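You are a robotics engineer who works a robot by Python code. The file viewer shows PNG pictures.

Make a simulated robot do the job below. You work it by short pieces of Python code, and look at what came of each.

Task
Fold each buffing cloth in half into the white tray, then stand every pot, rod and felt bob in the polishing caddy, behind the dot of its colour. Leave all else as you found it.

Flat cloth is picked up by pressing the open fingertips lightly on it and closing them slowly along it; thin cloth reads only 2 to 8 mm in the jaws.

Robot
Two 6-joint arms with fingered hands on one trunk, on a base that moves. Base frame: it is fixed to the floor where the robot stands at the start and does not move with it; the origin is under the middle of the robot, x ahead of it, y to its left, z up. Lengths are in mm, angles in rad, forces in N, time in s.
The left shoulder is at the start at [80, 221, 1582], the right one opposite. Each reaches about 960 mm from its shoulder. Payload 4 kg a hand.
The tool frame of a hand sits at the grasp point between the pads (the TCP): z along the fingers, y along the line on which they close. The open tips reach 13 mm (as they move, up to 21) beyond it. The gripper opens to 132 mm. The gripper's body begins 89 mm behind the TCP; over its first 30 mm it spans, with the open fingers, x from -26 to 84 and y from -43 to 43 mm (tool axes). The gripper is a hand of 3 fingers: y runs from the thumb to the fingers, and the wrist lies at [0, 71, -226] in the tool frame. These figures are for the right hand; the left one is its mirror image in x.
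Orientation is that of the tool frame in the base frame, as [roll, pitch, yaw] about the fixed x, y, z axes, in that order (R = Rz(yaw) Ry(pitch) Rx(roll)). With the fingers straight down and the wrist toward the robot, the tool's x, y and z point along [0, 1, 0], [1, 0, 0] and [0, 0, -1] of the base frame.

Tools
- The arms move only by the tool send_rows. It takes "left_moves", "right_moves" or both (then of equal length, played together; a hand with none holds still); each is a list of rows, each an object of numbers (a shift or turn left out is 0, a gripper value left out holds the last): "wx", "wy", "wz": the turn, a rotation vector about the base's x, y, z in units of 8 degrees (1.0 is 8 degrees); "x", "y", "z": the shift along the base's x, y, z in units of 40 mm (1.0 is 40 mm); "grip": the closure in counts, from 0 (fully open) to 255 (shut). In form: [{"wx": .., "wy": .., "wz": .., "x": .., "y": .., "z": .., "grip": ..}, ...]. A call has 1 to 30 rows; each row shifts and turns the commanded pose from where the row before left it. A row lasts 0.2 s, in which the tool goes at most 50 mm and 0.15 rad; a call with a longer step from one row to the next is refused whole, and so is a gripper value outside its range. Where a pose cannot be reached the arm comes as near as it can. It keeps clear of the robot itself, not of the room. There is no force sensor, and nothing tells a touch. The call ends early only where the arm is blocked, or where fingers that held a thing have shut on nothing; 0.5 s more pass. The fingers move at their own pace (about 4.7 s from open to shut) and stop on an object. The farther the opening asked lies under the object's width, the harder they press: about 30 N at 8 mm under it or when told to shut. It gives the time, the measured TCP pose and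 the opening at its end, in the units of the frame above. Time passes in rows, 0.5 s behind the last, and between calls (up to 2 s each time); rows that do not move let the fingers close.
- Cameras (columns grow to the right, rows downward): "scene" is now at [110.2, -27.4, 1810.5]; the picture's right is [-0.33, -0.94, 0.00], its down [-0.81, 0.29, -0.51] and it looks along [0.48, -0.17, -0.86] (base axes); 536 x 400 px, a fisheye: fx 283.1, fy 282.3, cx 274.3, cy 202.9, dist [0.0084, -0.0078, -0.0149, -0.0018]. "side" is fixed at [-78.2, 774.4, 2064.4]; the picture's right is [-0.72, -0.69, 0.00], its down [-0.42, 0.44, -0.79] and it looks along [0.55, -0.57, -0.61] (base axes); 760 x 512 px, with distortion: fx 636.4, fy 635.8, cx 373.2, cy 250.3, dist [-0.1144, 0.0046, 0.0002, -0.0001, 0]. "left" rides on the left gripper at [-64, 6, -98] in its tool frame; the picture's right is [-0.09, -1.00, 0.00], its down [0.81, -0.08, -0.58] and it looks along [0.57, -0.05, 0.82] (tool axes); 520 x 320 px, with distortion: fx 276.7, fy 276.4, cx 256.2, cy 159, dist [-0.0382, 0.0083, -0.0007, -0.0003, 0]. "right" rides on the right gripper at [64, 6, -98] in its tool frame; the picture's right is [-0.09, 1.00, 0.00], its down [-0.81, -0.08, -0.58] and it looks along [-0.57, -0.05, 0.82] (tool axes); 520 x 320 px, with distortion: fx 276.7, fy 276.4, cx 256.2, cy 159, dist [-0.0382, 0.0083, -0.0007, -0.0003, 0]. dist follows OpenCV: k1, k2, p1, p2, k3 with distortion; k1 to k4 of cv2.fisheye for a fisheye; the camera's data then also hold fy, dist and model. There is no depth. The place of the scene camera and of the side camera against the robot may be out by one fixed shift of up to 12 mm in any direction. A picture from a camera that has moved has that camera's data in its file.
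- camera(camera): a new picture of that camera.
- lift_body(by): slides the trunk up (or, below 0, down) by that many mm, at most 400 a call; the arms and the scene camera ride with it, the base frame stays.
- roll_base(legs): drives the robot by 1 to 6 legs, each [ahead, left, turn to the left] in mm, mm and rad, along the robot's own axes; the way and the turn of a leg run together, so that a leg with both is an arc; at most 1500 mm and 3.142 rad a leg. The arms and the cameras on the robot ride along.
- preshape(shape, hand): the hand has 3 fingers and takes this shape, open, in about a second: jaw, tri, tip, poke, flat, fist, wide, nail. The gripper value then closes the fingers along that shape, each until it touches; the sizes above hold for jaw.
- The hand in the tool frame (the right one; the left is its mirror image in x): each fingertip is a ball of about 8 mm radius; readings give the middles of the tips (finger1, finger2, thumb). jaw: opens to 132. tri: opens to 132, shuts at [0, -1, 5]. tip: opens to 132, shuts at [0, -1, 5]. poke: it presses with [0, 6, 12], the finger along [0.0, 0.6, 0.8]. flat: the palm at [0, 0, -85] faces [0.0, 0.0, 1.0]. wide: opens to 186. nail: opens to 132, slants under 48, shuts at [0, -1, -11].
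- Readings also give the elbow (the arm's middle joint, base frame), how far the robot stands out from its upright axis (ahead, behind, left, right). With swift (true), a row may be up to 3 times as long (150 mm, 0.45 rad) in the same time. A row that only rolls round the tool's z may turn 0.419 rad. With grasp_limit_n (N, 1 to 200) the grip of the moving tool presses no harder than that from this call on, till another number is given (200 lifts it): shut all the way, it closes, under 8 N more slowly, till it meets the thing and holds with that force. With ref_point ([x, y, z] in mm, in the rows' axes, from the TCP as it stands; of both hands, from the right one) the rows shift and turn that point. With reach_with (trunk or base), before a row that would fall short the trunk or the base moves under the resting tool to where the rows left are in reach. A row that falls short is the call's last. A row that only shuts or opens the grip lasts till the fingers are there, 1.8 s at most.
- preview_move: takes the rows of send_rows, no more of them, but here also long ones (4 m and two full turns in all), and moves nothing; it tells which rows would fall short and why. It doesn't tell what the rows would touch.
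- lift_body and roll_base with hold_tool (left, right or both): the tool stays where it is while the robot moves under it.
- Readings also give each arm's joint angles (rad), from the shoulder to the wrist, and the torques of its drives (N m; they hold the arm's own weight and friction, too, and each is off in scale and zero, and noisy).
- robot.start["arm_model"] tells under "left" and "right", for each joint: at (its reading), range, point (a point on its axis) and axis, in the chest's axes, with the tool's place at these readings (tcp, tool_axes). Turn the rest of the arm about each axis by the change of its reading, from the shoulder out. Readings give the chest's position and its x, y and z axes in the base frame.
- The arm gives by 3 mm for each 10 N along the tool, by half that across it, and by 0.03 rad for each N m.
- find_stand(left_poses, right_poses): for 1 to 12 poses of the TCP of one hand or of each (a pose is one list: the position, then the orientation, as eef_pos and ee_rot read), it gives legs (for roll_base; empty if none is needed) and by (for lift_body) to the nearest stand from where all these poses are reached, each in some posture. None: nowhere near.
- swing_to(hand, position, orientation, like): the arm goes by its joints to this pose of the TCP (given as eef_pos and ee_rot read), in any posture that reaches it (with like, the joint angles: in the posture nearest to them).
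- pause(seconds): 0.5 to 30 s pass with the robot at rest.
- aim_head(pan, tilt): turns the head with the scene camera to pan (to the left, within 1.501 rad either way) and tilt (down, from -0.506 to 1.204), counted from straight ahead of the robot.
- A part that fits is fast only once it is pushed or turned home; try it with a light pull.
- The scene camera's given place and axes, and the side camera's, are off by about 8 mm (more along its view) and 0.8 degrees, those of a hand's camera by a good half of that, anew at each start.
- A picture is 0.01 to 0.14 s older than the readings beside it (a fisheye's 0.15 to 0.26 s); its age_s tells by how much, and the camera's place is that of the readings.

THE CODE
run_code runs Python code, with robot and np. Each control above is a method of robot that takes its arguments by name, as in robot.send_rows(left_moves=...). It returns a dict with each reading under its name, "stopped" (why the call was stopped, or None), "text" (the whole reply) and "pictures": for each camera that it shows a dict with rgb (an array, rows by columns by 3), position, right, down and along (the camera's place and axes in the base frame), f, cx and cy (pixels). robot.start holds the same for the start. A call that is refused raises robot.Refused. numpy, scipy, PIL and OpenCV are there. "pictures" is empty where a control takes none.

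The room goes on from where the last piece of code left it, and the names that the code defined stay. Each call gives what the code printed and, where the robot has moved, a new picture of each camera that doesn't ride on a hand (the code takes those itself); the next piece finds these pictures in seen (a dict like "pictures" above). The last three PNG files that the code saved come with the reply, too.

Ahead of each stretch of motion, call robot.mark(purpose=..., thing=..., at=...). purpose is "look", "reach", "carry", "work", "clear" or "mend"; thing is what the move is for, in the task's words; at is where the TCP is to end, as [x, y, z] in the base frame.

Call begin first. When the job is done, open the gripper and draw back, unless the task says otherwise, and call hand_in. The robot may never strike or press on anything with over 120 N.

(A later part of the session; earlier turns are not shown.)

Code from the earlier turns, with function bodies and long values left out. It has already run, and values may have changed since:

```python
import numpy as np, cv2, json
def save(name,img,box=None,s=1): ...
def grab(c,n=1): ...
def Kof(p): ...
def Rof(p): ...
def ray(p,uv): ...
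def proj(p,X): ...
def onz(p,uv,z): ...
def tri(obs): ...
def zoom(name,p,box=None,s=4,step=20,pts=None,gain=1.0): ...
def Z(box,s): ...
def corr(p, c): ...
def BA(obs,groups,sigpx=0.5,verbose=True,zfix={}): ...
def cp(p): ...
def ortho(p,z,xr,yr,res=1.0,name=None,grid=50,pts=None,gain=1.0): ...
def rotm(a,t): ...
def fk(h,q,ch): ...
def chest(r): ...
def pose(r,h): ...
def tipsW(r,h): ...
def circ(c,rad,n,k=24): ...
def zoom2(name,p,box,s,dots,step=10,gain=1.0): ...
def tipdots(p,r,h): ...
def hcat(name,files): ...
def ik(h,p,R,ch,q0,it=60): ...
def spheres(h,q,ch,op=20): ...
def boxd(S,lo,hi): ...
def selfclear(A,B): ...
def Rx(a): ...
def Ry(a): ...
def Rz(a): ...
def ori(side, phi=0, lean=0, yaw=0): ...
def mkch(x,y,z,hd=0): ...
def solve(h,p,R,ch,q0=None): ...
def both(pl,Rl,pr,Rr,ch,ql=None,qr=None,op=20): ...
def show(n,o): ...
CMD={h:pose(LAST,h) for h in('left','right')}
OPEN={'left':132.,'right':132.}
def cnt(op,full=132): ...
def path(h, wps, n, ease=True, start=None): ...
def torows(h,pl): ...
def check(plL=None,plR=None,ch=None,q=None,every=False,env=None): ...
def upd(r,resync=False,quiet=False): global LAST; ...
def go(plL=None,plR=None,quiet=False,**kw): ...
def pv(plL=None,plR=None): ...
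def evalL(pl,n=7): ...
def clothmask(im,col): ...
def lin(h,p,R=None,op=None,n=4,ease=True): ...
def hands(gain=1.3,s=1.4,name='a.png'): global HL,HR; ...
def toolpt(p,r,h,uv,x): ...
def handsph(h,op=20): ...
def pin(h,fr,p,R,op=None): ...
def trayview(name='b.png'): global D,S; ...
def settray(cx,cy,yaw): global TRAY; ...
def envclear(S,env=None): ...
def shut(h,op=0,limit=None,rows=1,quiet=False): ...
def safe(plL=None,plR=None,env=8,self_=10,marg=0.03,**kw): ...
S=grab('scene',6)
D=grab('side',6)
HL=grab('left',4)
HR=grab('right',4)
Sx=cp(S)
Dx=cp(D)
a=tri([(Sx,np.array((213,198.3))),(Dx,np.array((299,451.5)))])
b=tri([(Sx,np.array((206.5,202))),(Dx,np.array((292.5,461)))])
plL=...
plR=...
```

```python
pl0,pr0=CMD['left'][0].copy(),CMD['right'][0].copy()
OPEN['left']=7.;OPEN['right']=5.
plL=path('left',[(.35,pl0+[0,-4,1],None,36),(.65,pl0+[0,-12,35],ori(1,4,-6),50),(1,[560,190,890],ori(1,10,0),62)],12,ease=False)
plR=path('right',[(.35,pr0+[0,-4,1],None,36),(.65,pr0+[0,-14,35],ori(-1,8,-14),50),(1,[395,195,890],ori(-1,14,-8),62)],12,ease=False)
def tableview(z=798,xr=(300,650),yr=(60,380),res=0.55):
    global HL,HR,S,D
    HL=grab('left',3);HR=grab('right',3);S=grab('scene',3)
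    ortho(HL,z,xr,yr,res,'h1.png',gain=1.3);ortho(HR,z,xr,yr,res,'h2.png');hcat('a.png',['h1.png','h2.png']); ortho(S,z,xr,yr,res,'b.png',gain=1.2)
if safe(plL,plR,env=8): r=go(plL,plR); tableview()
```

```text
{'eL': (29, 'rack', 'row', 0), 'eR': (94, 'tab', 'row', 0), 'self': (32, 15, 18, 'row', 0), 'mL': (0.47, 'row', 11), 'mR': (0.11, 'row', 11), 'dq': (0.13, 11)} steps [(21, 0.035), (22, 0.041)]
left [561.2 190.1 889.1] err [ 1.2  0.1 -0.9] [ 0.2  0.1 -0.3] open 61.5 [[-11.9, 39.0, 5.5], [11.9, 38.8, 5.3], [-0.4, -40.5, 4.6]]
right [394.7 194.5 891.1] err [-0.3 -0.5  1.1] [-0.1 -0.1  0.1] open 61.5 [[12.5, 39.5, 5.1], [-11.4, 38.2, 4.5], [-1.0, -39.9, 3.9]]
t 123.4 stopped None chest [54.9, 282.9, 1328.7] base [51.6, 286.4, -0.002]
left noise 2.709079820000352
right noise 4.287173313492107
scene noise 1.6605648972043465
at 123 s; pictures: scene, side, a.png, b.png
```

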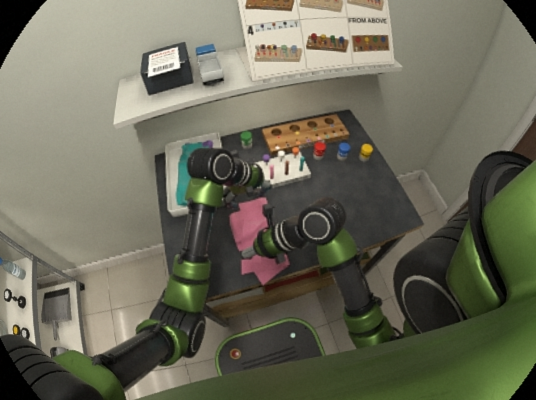

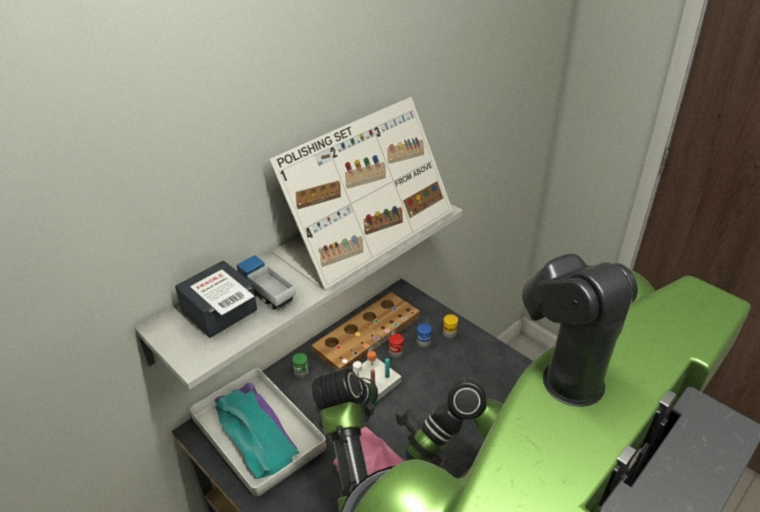

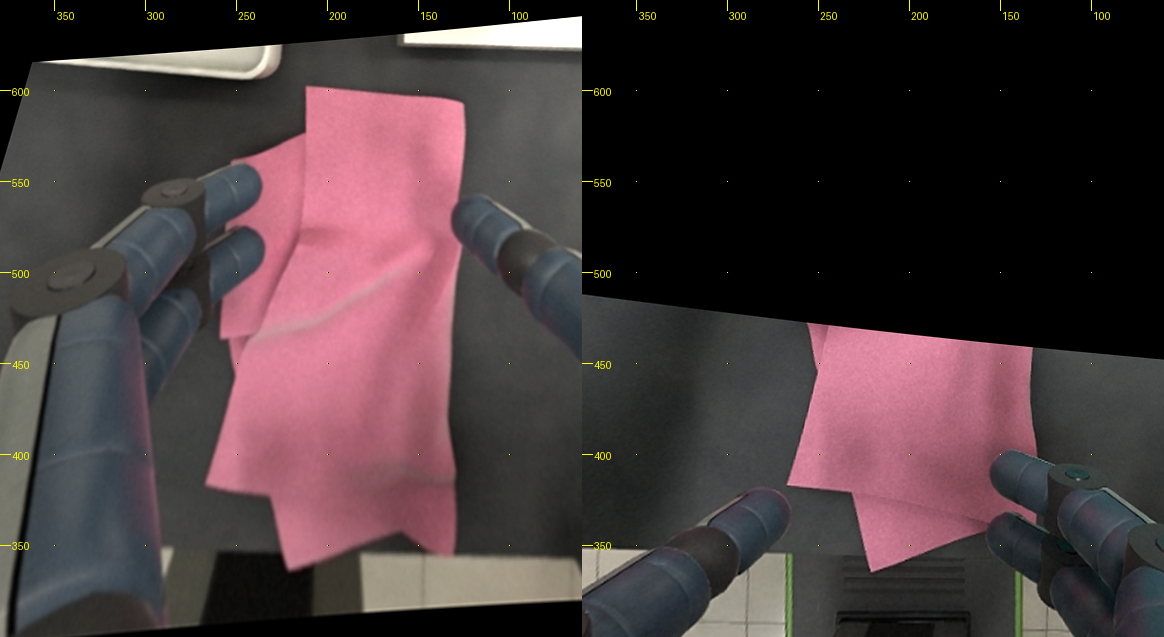

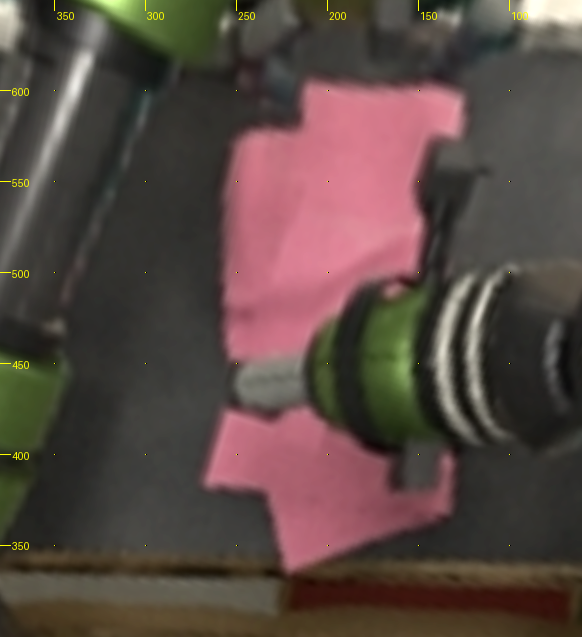

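```python
c0=np.array([497,126,0.]); 
def rotp(p,a): return c0+Rz(a)@(np.array(p,float)-c0)
pF=[577,180,816]; pN=[408,200,816]
plL=path('left',[(.7,[577,180,832],ori(1,0,0,-10),36),(1,pF,None,None)],8)
plR=path('right',[(.7,[408,200,832],ori(-1,0,0,-10),36),(1,pN,None,None)],8)
if safe(plL,plR,env=8):
    r=go(plL,plR); 
    n=6; plL=[(rotp(pF,11*(i+1)/n),ori(1,0,0,-10+11*(i+1)/n),36) for i in range(n)]; plR=[(rotp(pN,11*(i+1)/n),ori(-1,0,0,-10+11*(i+1)/n),36) for i in range(n)]
    if safe(plL,plR,env=8): r=go(plL,plR); tableview(800)
```

```text
{'eL': (6, 'trayN', 'row', 5), 'eR': (88, 'tab', 'row', 7), 'self': (38, 15, 18, 'row', 5), 'mL': (0.43, 'row', 4), 'mR': (0.14, 'row', 0), 'dq': (0.08, 3)} steps [(13, 0.054), (13, 0.071)]
NOT RUN
at 123 s; pictures: none, as the robot has not moved
```

```python
pF=[570,176,816]
plL=path('left',[(.7,[570,176,832],ori(1,0,0,-10),36),(1,pF,None,None)],8)
if safe(plL,plR,env=8):
    r=go(plL,plR); 
    n=6; plL=[(rotp(pF,11*(i+1)/n),ori(1,0,0,-10+11*(i+1)/n),36) for i in range(n)]; plR=[(rotp(pN,11*(i+1)/n),ori(-1,0,0,-10+11*(i+1)/n),36) for i in range(n)]
    if safe(plL,plR,env=8): r=go(plL,plR); tableview(800)
```

```text
{'eL': (13, 'trayN', 'row', 7), 'eR': (88, 'tab', 'row', 7), 'self': (32, 15, 18, 'row', 4), 'mL': (0.44, 'row', 4), 'mR': (0.14, 'row', 0), 'dq': (0.07, 4)} steps [(13, 0.054), (13, 0.071)]
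left [570.7 176.3 816.4] err [0.7 0.3 0.4] [0.1 0.2 0.1] open 35.2 [[-12.3, 25.6, 5.0], [12.5, 25.9, 5.2], [0.0, -26.5, 4.4]]
right [407.9 200.  816.6] err [-0.1  0.   0.6] [-0.3  0.1  0.2] open 35.5 [[11.6, 27.1, 4.3], [-12.7, 26.4, 4.8], [0.8, -25.7, 3.6]]
t 125.6 stopped None chest [55.1, 283.1, 1328.7] base [51.6, 286.4, -0.002]
{'eL': (14, 'trayN', 'row', 0), 'eR': (88, 'tab', 'row', 0), 'self': (32, 15, 18, 'row', 0), 'mL': (0.48, 'row', 0), 'mR': (0.26, 'row', 5), 'dq': (0.04, 0)} steps [(3, 0.032), (4, 0.032)]
left [560.7 188.9 816.2] err [ 1.6 -0.1  0.2] [ 0.  -0.2 -0.2] open 35.2 [[-12.3, 25.6, 5.0], [12.5, 25.9, 5.2], [0.5, -26.9, 4.6]]
right [395.7 181.4 816.7] err [ 0.2 -0.3  0.7] [-0.   0.2  0.2] open 36.5 [[11.6, 27.1, 4.3], [-12.7, 26.4, 4.8], [-0.1, -27.0, 4.2]]
t 127.4 stopped None chest [55.0, 282.9, 1328.7] base [51.6, 286.4, -0.002]
left noise 3.4784014733100967
right noise 3.6987737358757093
scene noise 1.6651208003099323
at 127 s; pictures: scene, side, a.png, b.png
```

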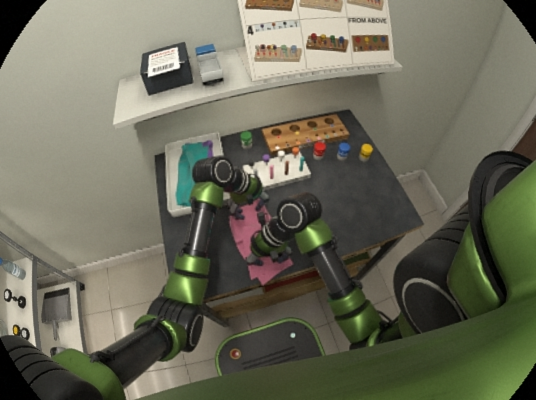

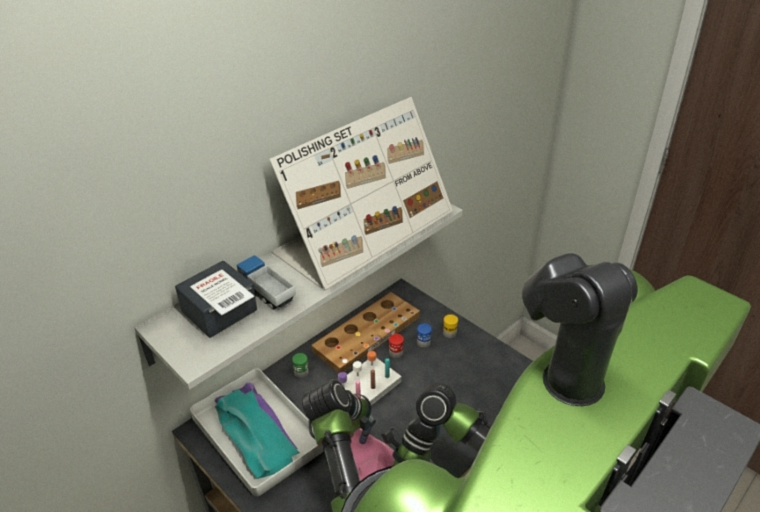

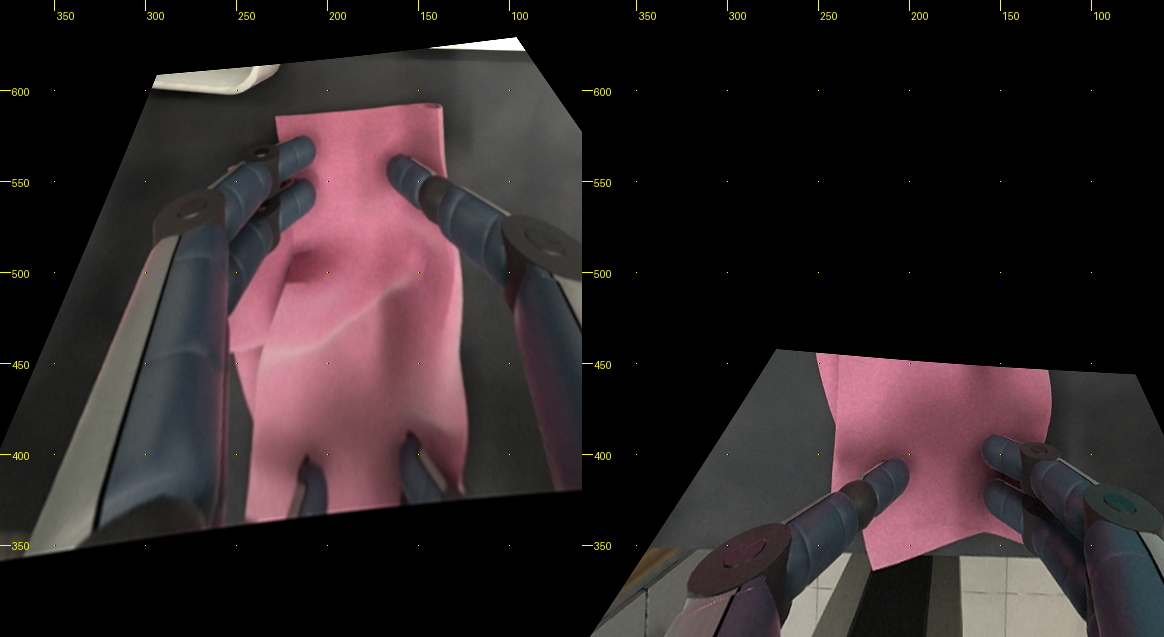

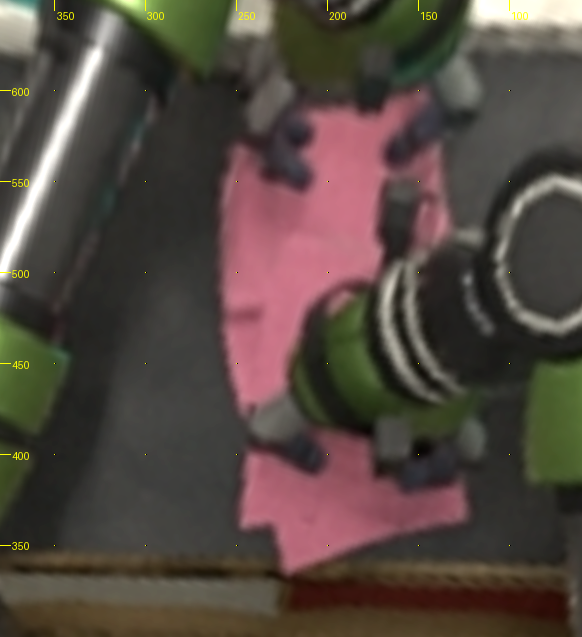

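```python
n=6; plL=[(rotp(pF,11+12*(i+1)/n)+np.array([-2,2,0])*(i+1)/n,ori(1,0,0,1+12*(i+1)/n),36) for i in range(n)]; plR=[(rotp(pN,11+12*(i+1)/n)+np.array([-2,0,0])*(i+1)/n,ori(-1,0,0,1+12*(i+1)/n),36) for i in range(n)]
if safe(plL,plR,env=8): r=go(plL,plR); tableview(800)
```

```text
{'eL': (31, 'rack', 'row', 0), 'eR': (88, 'tab', 'row', 0), 'self': (32, 15, 18, 'row', 0), 'mL': (0.56, 'row', 0), 'mR': (0.08, 'row', 5), 'dq': (0.04, 0)} steps [(4, 0.035), (4, 0.035)]
left [543.8 202.8 816.3] err [1.1 0.3 0.3] [ 0.1  0.  -0.2] open 34.8 [[-12.3, 25.6, 5.0], [12.5, 25.9, 5.2], [0.5, -26.9, 4.6]]
right [384.4 159.7 816.4] err [0.2 0.4 0.4] [-0.2  0.1  0.2] open 36.5 [[11.6, 27.1, 4.3], [-12.7, 26.4, 4.8], [-0.1, -27.0, 4.2]]
t 129.2 stopped None chest [54.9, 283.2, 1328.7] base [51.6, 286.4, -0.002]
left noise 2.504005522781093
right noise 3.954761990108934
scene noise 1.6614740027917
at 129 s; pictures: scene, side, a.png, b.png
```

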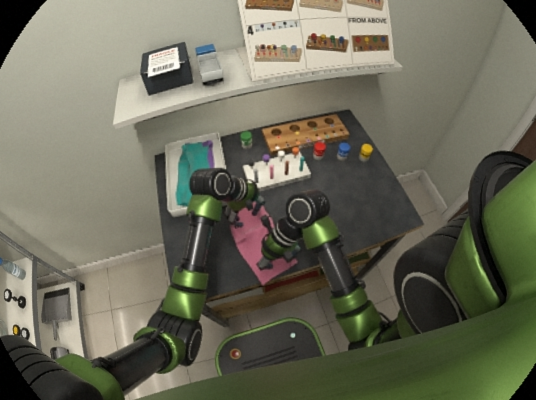

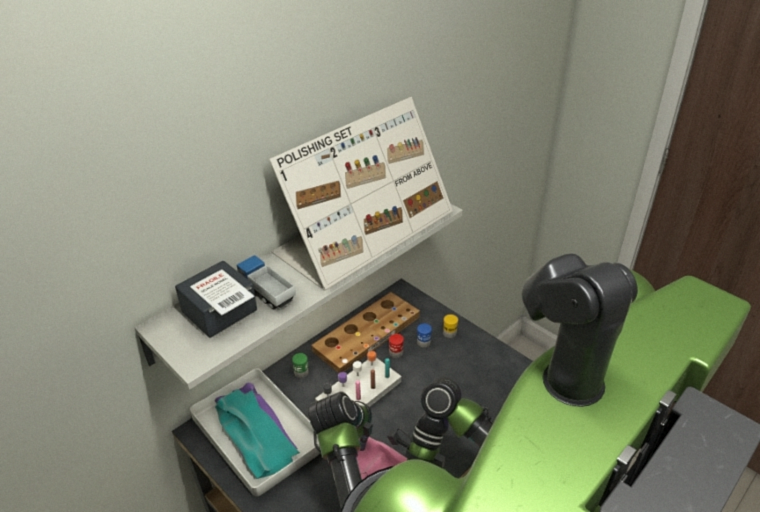

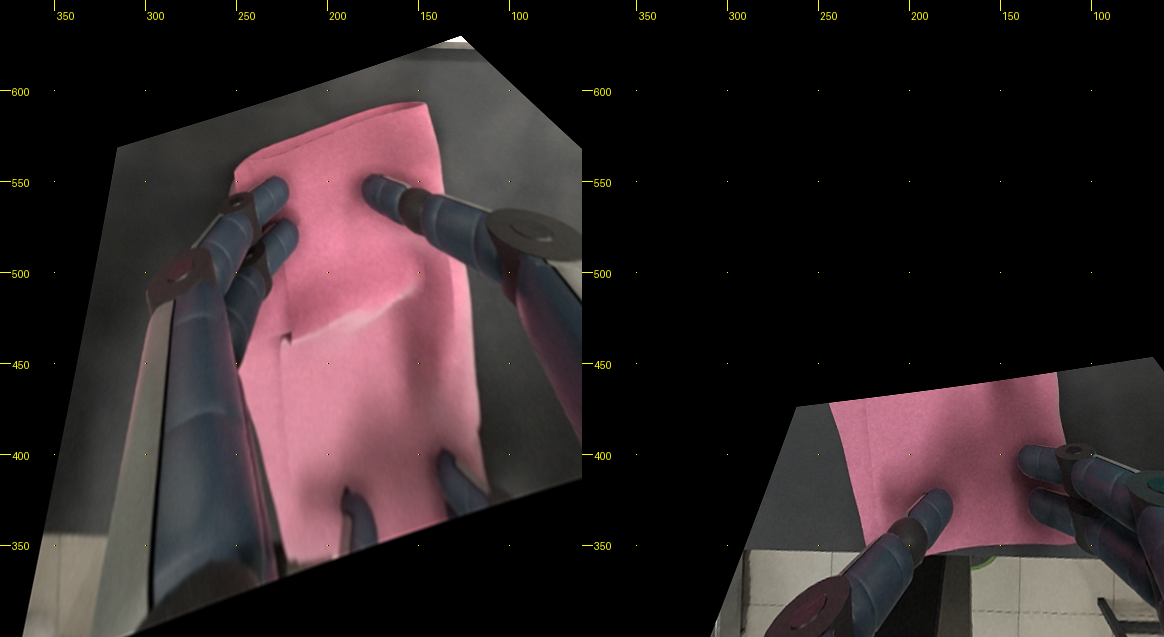

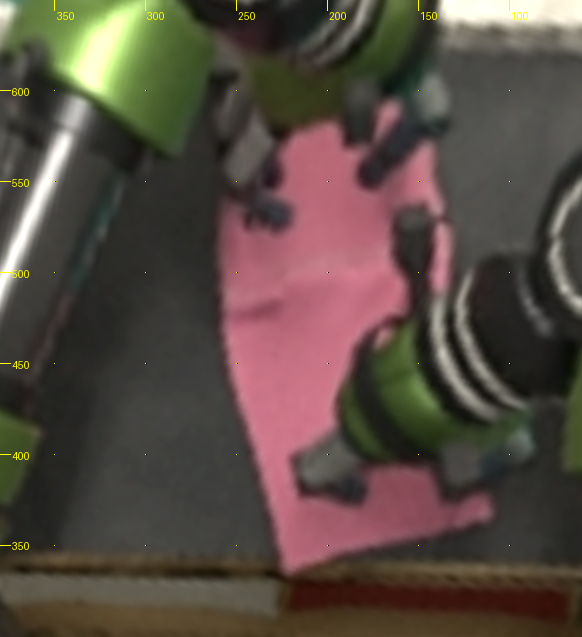

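```python
RL=ori(1,0,0,8);RR=ori(-1,0,0,6)
pl0,pr0=CMD['left'][0].copy(),CMD['right'][0].copy()
plL=path('left',[(.2,pl0+[0,0,20],None,None),(.75,[543,136,838],RL,46),(1,[543,136,814],RL,46)],11,ease=False)
plR=path('right',[(.2,pr0+[0,0,18],ori(-1,4,0,12),None),(.75,[397,113,836],ori(-1,5,0,6),46),(1,[397,113,814],RR,46)],11,ease=False)
if safe(plL,plR,env=8,marg=0.025): r=go(plL,plR); hands()
```

```text
{'eL': (20, 'rack', 'row', 10), 'eR': (86, 'tab', 'row', 10), 'self': (16, 15, 18, 'row', 10), 'mL': (0.57, 'row', 2), 'mR': (0.05, 'row', 9), 'dq': (0.04, 10)} steps [(16, 0.014), (12, 0.033)]
left [544.1 135.9 815.4] err [ 1.1 -0.1  1.4] [ 0.1  0.  -0. ] open 43.8 [[-12.3, 29.4, 5.4], [11.9, 30.4, 5.2], [-0.6, -31.2, 5.0]]
right [396.8 113.2 815. ] err [-0.2  0.2  1. ] [-0.3 -0.1  0.2] open 45.2 [[12.1, 30.6, 4.5], [-11.7, 31.0, 5.2], [-0.4, -32.5, 3.8]]
t 132.1 stopped None chest [54.2, 283.0, 1328.8] base [51.6, 286.4, -0.002]
at 132 s; pictures: scene, side, a.png
```

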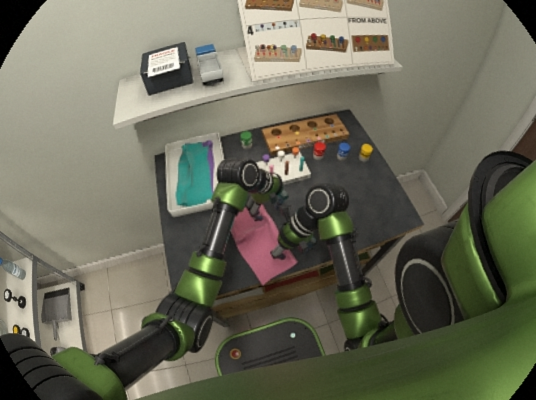

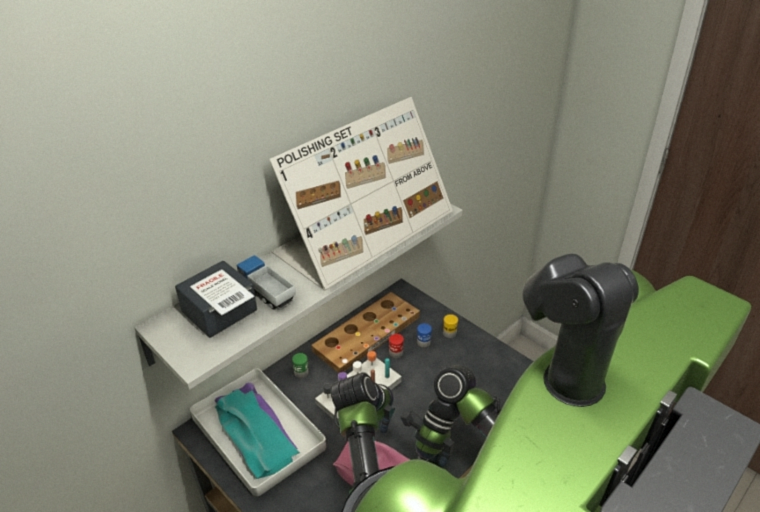

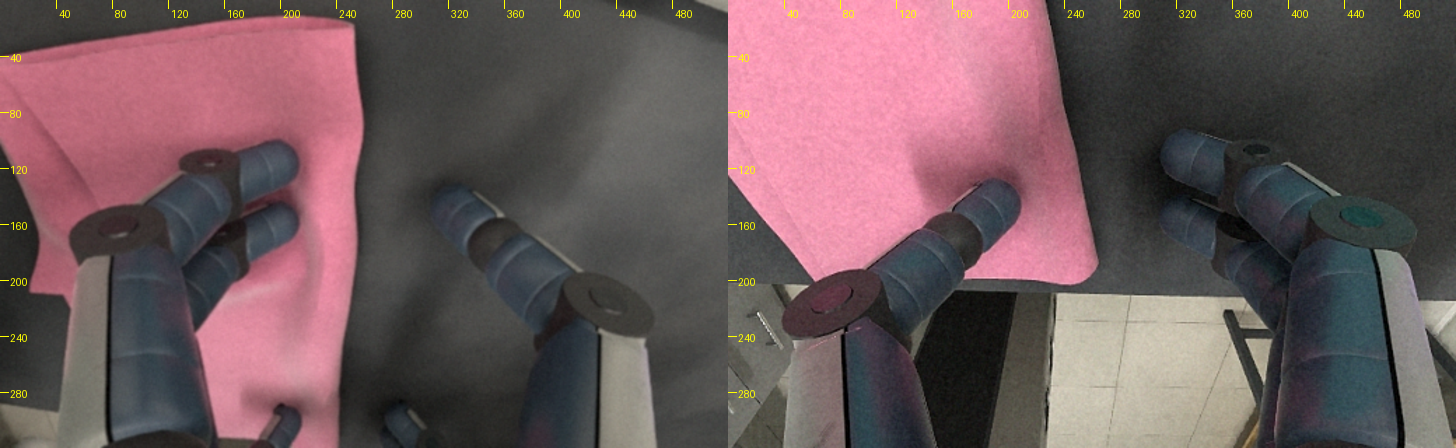

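```python
pl0,pr0=CMD['left'][0].copy(),CMD['right'][0].copy()
plL=path('left',[(.85,pl0+[-2.6,19,-2.5],ori(1,0,-3,8),6),(1,pl0+[-2.8,20,-2.5],None,0)],10,ease=False)
plR=path('right',[(.85,pr0+[-2,19,-2.5],ori(-1,0,-3,6),6),(1,pr0+[-2,20,-2.5],None,0)],10,ease=False)
if safe(plL,plR,env=8,marg=0.025): r=go(plL,plR,quiet=True); r=shut(['left','right'],0); hands()
```

```text
{'eL': (18, 'rack', 'row', 5), 'eR': (83, 'tab', 'row', 6), 'self': (15, 15, 18, 'row', 9), 'mL': (0.63, 'row', 7), 'mR': (0.06, 'row', 0), 'dq': (0.02, 0)} steps [(3, 0.006), (3, 0.006)]
left [542.5 152.9 816.2] err [ 2.3 -3.1  4.7] [-0.8  0.  -0. ] open 0.0 [[-12.0, 0.2, 5.4], [11.9, 1.2, 5.8], [0.2, -13.0, 5.2]]
right [395.  132.3 812.6] err [ 0.  -0.7  1.1] [-0.2  0.2  0.1] open 7.5 [[12.0, 6.5, 2.9], [-12.1, 9.3, 3.1], [-0.1, -5.7, 1.0]]
t 135.6 stopped None chest [53.9, 282.2, 1328.7] base [51.6, 286.4, -0.002]
at 136 s; pictures: scene, side, a.png
```

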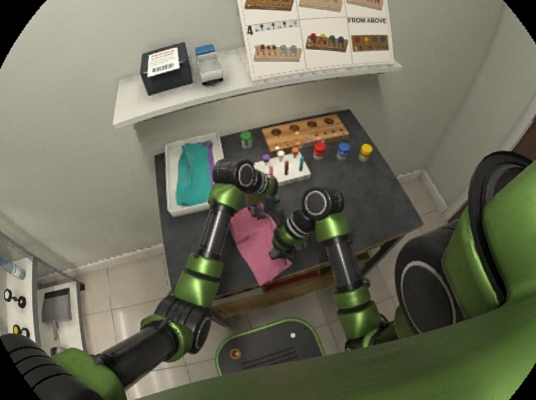

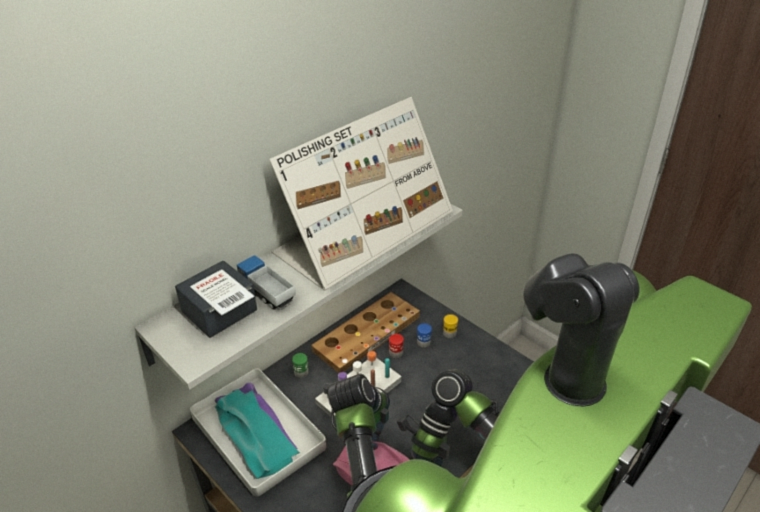

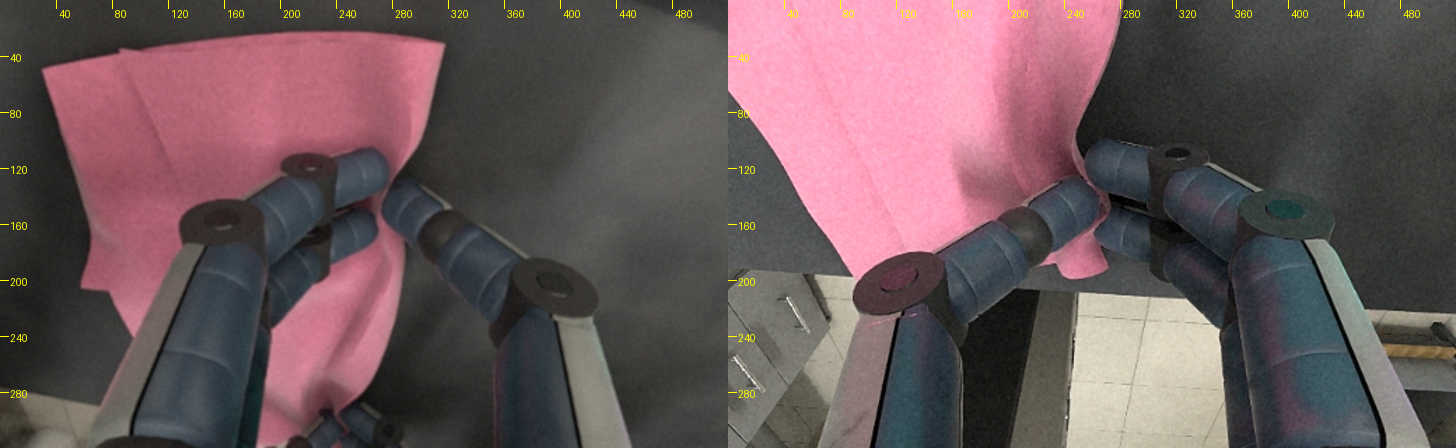

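```python
plL=lin('left',CMD['left'][0]+[0,0,20],None,None,3)
r=go(plL); HL=grab('left',3); zoom('a.png',HL,None,2.5,20,gain=1.4); ortho(HL,800,(380,650),(60,320),0.45,'b.png',gain=1.4)
```

```text
left [541.5 156.3 830.1] err [ 1.3  0.3 -1.4] [-0.1  0.3 -0. ] open 0.0 [[-11.7, 1.9, 6.1], [11.9, 1.2, 5.8], [0.2, -13.0, 5.2]]
right [395.4 132.9 812.6] err [ 0.4 -0.1  1.1] [-0.2  0.2  0.1] open 7.5 [[12.0, 6.5, 2.9], [-12.1, 9.3, 3.1], [-0.1, -5.7, 1.0]]
t 136.7 stopped None chest [55.0, 282.8, 1328.6] base [51.6, 286.5, -0.002]
left noise 2.803857568055486
at 137 s; pictures: scene, side, a.png, b.png
```

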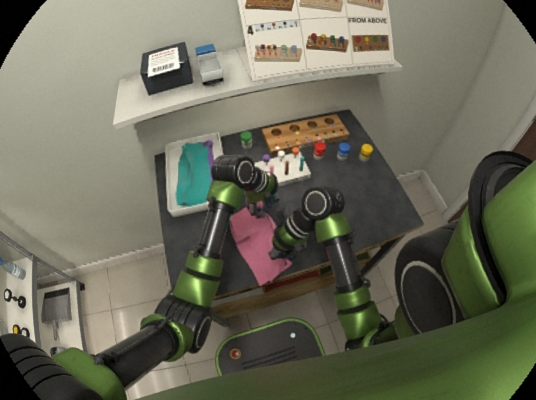

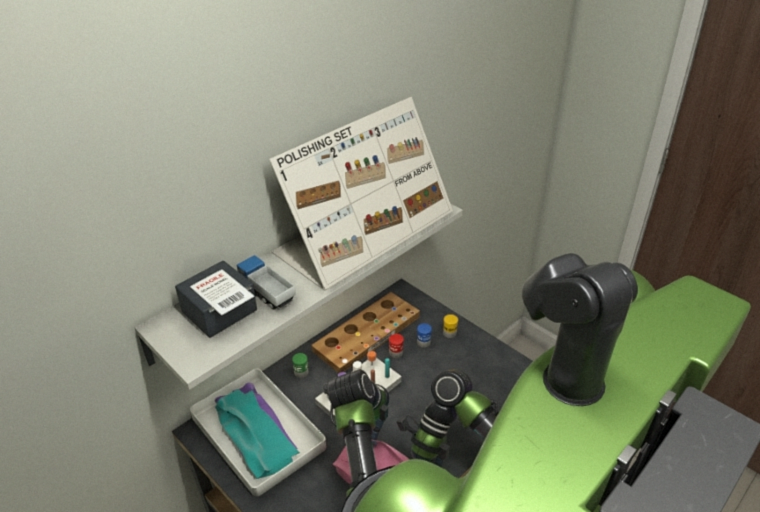

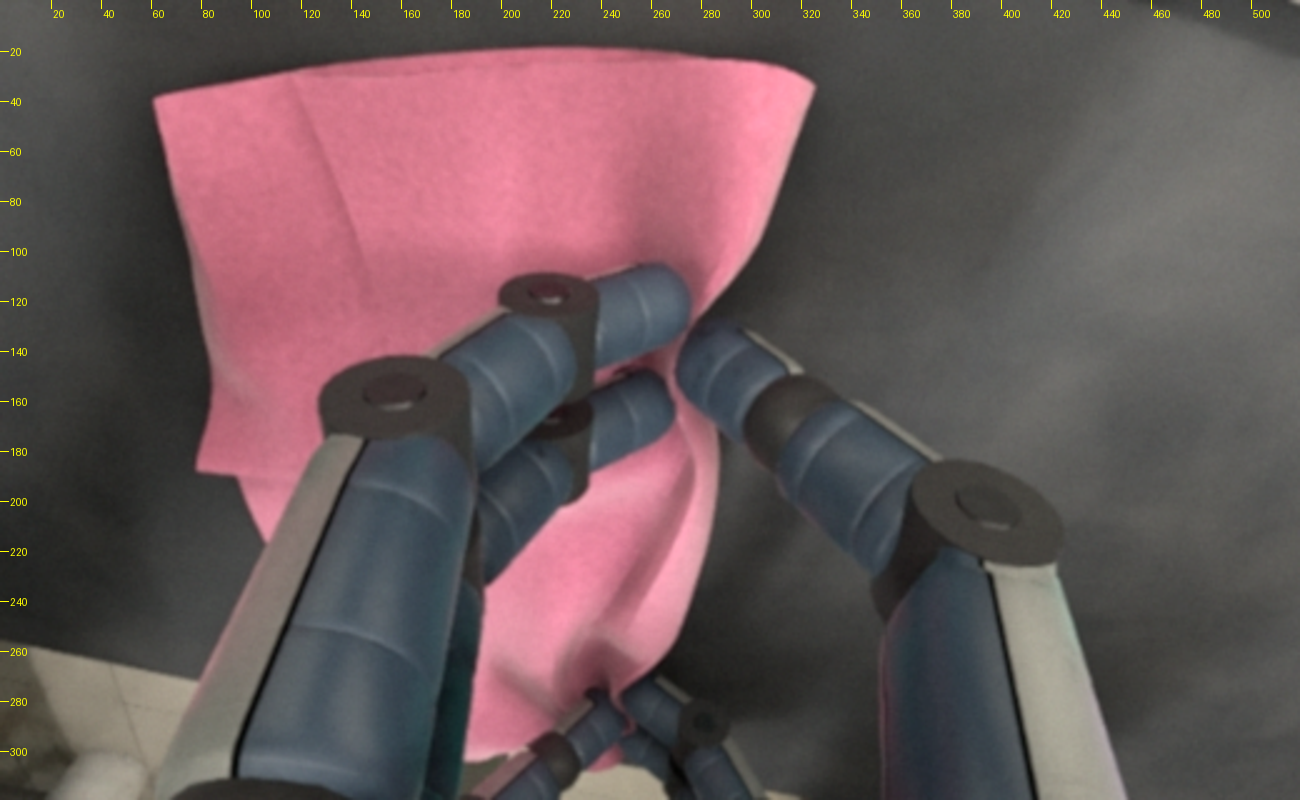

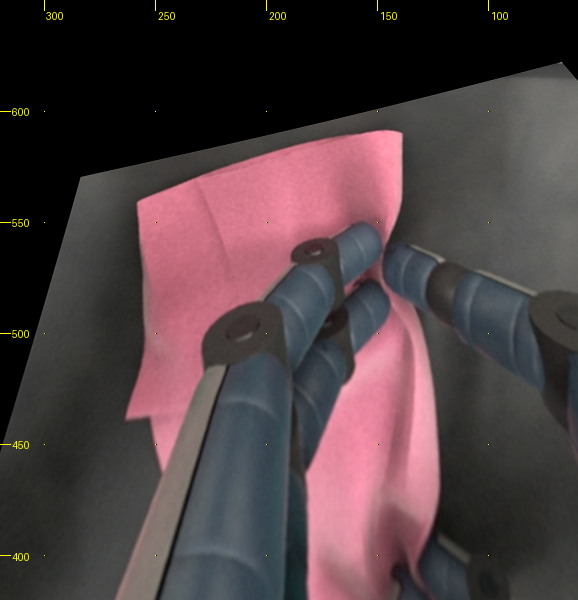

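```python
PO={'left':np.array([0,-6,5.]),'right':np.array([0,1,2.])}
robot.mark(purpose='carry',thing='pink buffing cloth',at=[565,260,950])
plL=path('left',[pin('left',.55,[548,195,895],ori(1,5,3,4)),pin('left',1,[562,255,950],ori(1,12,22))],13)
plR=path('right',[pin('right',.55,[401,182,885],ori(-1,14,-6,2)),pin('right',1,[413,252,950],ori(-1,18,0))],13)
if safe(plL,plR,marg=0.02): r=go(plL,plR); hands()
```

```text
{'eL': (44, 'rack', 'row', 0), 'eR': (90, 'tab', 'row', 0), 'self': (21, 15, 18, 'row', 0), 'mL': (0.44, 'row', 6), 'mR': (0.04, 'row', 11), 'dq': (0.08, 8)} steps [(16, 0.074), (18, 0.046)]
left [562.4 263.  951.6] err [ 1.4  0.6 -0.7] [-0.   0.2  0. ] open 0.0 [[-11.7, 1.9, 6.1], [11.9, 1.2, 5.8], [0.0, -12.6, 4.8]]
right [412.5 253.2 952.2] err [0.1 0.2 0.3] [-0.1  0.3  0.3] open 7.5 [[12.0, 6.5, 2.9], [-12.6, 7.0, 3.8], [-0.1, -5.7, 1.0]]
t 140.0 stopped None chest [55.1, 283.6, 1328.7] base [51.6, 286.4, -0.002]
at 140 s; pictures: scene, side, a.png
```

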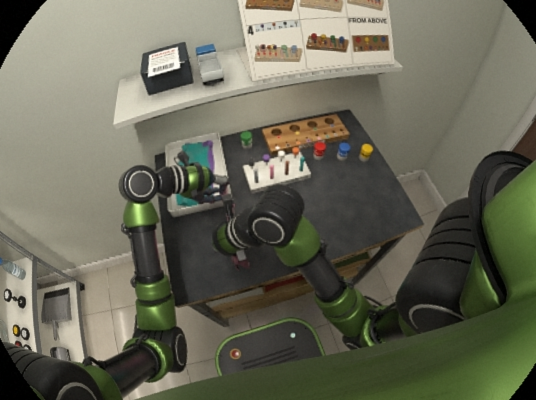

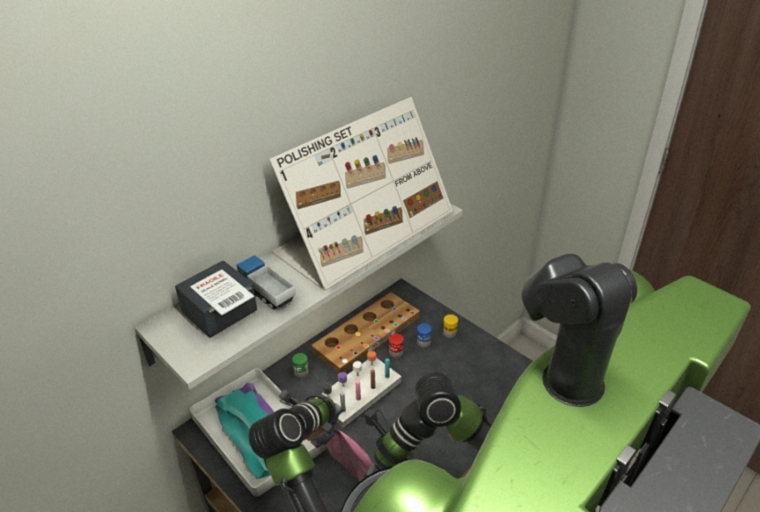

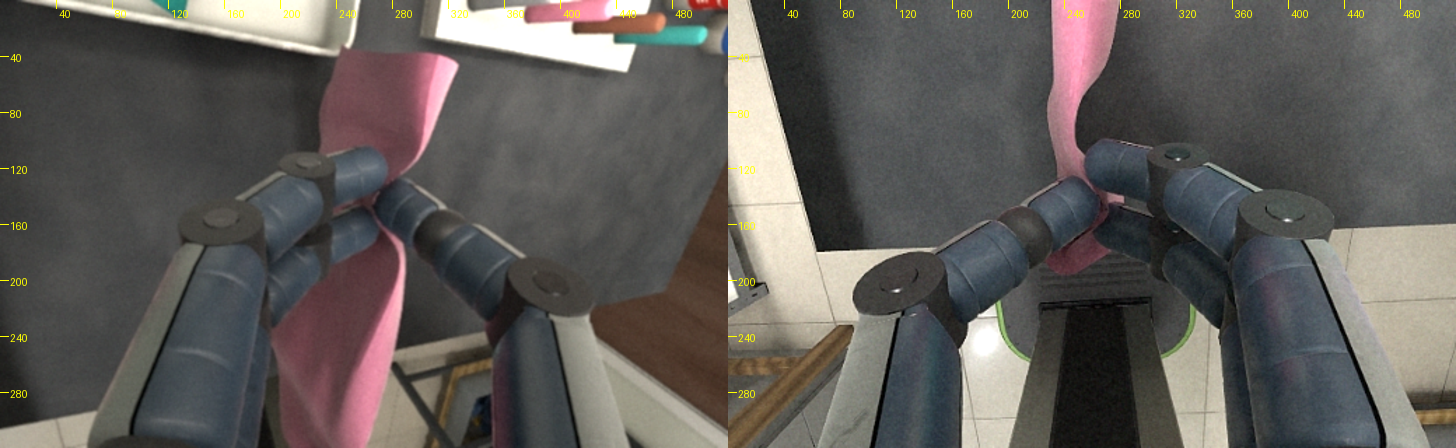

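```python
robot.mark(purpose='carry',thing='pink buffing cloth',at=[833,190,922])
plL=path('left',[pin('left',.2,[590,205,948],ori(1,17,36)),pin('left',.5,[690,193,935],ori(1,20,47)),pin('left',.8,[785,188,926],ori(1,21,50)),pin('left',1,[832,185,918],ori(1,21,50))],15)
plR=path('right',[pin('right',.2,[442,204,948],ori(-1,21,3)),pin('right',.5,[542,200,942],ori(-1,20,12)),pin('right',.8,[637,200,934],ori(-1,20,18)),pin('right',1,[684,200,924],ori(-1,20,20))],15)
if safe(plL,plR,env=10,marg=0.02): r=go(plL,plR); hands(1.5); trayview()
```

```text
{'eL': (31, 'wall', 'row', 14), 'eR': (35, 'rack', 'row', 14), 'self': (38, 16, 18, 'row', 14), 'mL': (0.53, 'row', 14), 'mR': (0.03, 'row', 0), 'dq': (0.13, 10)} steps [(31, 0.079), (31, 0.043)]
left [832.4 192.7 915.8] err [ 2.2  0.3 -0.6] [ 0.  -0.1 -0.3] open 0.0 [[-11.7, 1.9, 6.1], [11.9, 1.2, 5.8], [0.0, -11.7, 4.1]]
right [683.5 201.4 925.8] err [ 0.2 -0.2  0.4] [-0.3 -0.1  0.3] open 7.5 [[12.0, 6.5, 2.9], [-12.6, 7.0, 3.8], [-0.1, -5.7, 1.0]]
t 144.6 stopped None chest [57.5, 283.8, 1328.6] base [51.6, 286.4, -0.002]
scene noise 1.6609471544251704
side noise 2.3324820397482275
at 145 s; pictures: scene, side, a.png, b.png
```

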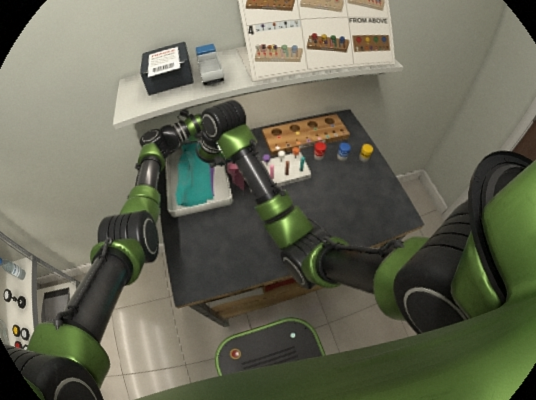

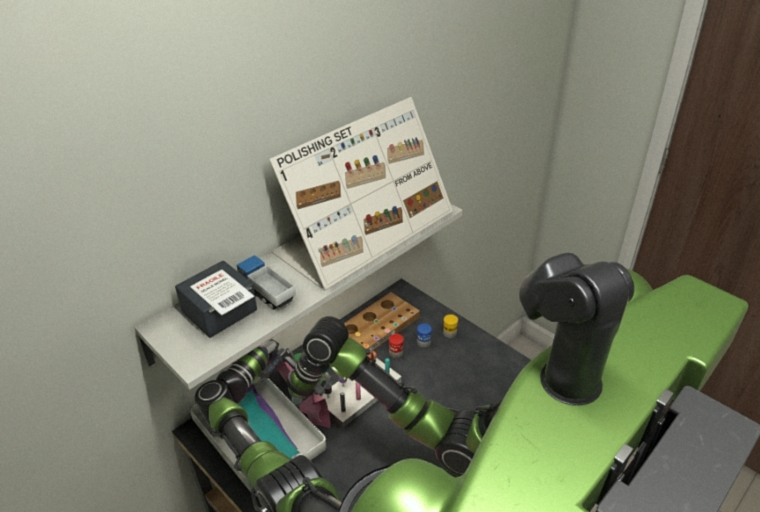

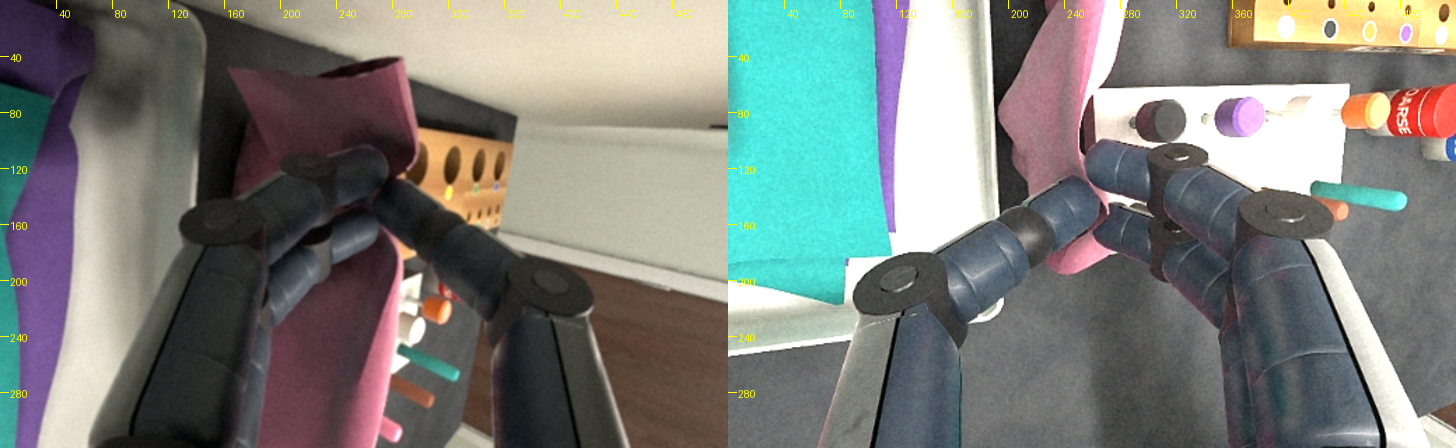

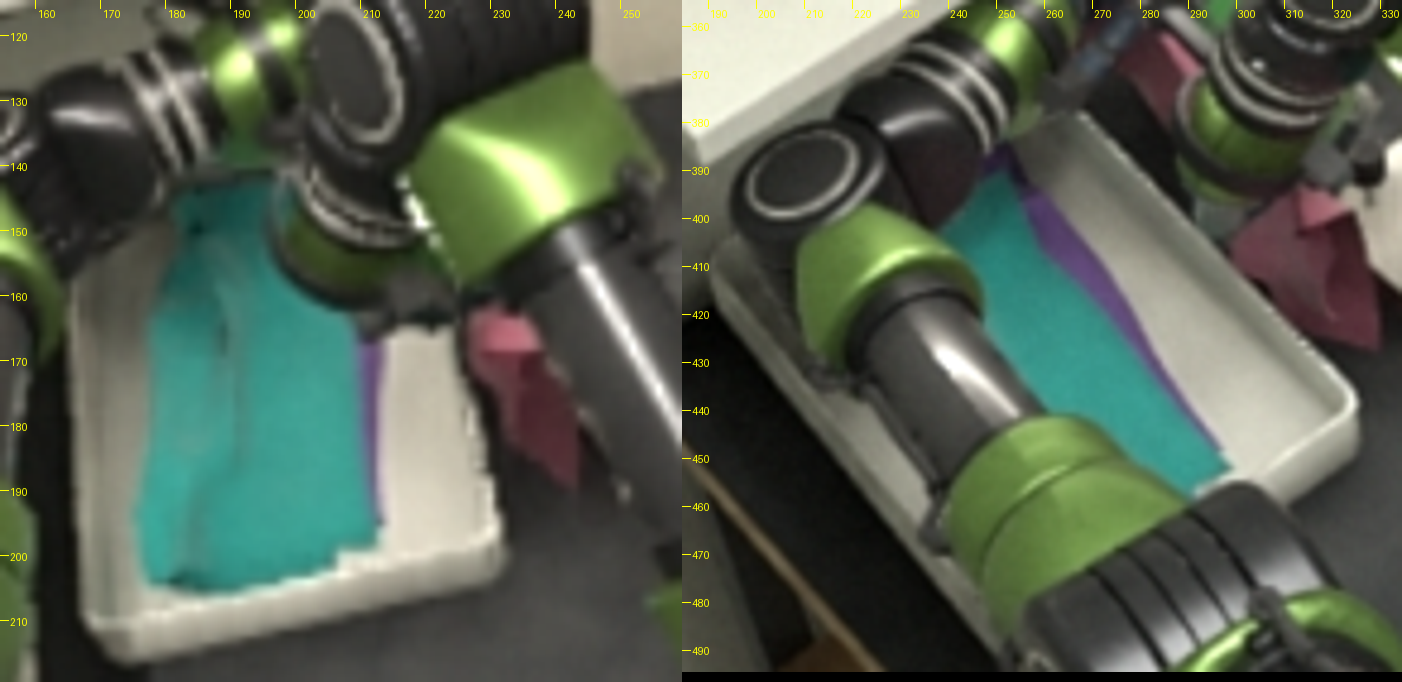

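```python
robot.mark(purpose='work',thing='pink buffing cloth',at=[833,372,858])
plL=path('left',[pin('left',.15,[832,205,905],ori(1,21,48)),pin('left',.58,[833,295,888],ori(1,19,40)),pin('left',1,[834,368,858],ori(1,18,30))],19)
plR=path('right',[pin('right',.15,[684,218,912],ori(-1,20,19)),pin('right',.58,[685,308,892],ori(-1,20,15)),pin('right',1,[685,384,856],ori(-1,20,8))],19)
if safe(plL,plR,env=6): r=go(plL,plR); hands(1.5); trayview()
```

```text
{'eL': (6, 'trayL', 'row', 18), 'eR': (20, 'trayL', 'row', 18), 'self': (29, 16, 18, 'row', 17), 'mL': (0.56, 'row', 0), 'mR': (0.27, 'row', 0), 'dq': (0.03, 13)} steps [(15, 0.027), (15, 0.019)]
left [834.3 376.1 858.7] err [ 1.8  0.5 -0.4] [-0.1 -0.  -0.2] open 0.0 [[-11.7, 1.9, 6.1], [11.9, 1.2, 5.8], [0.0, -11.7, 4.1]]
right [684.3 384.3 857.7] err [-0. -1. -0.] [-0.3 -0.1  0.2] open 7.5 [[12.0, 6.5, 2.9], [-12.6, 7.0, 3.8], [-0.1, -5.7, 1.0]]
t 149.6 stopped None chest [57.5, 284.9, 1328.6] base [51.6, 286.4, -0.002]
scene noise 1.659354639093001
side noise 2.3348061516999645
at 150 s; pictures: scene, side, a.png, b.png
```

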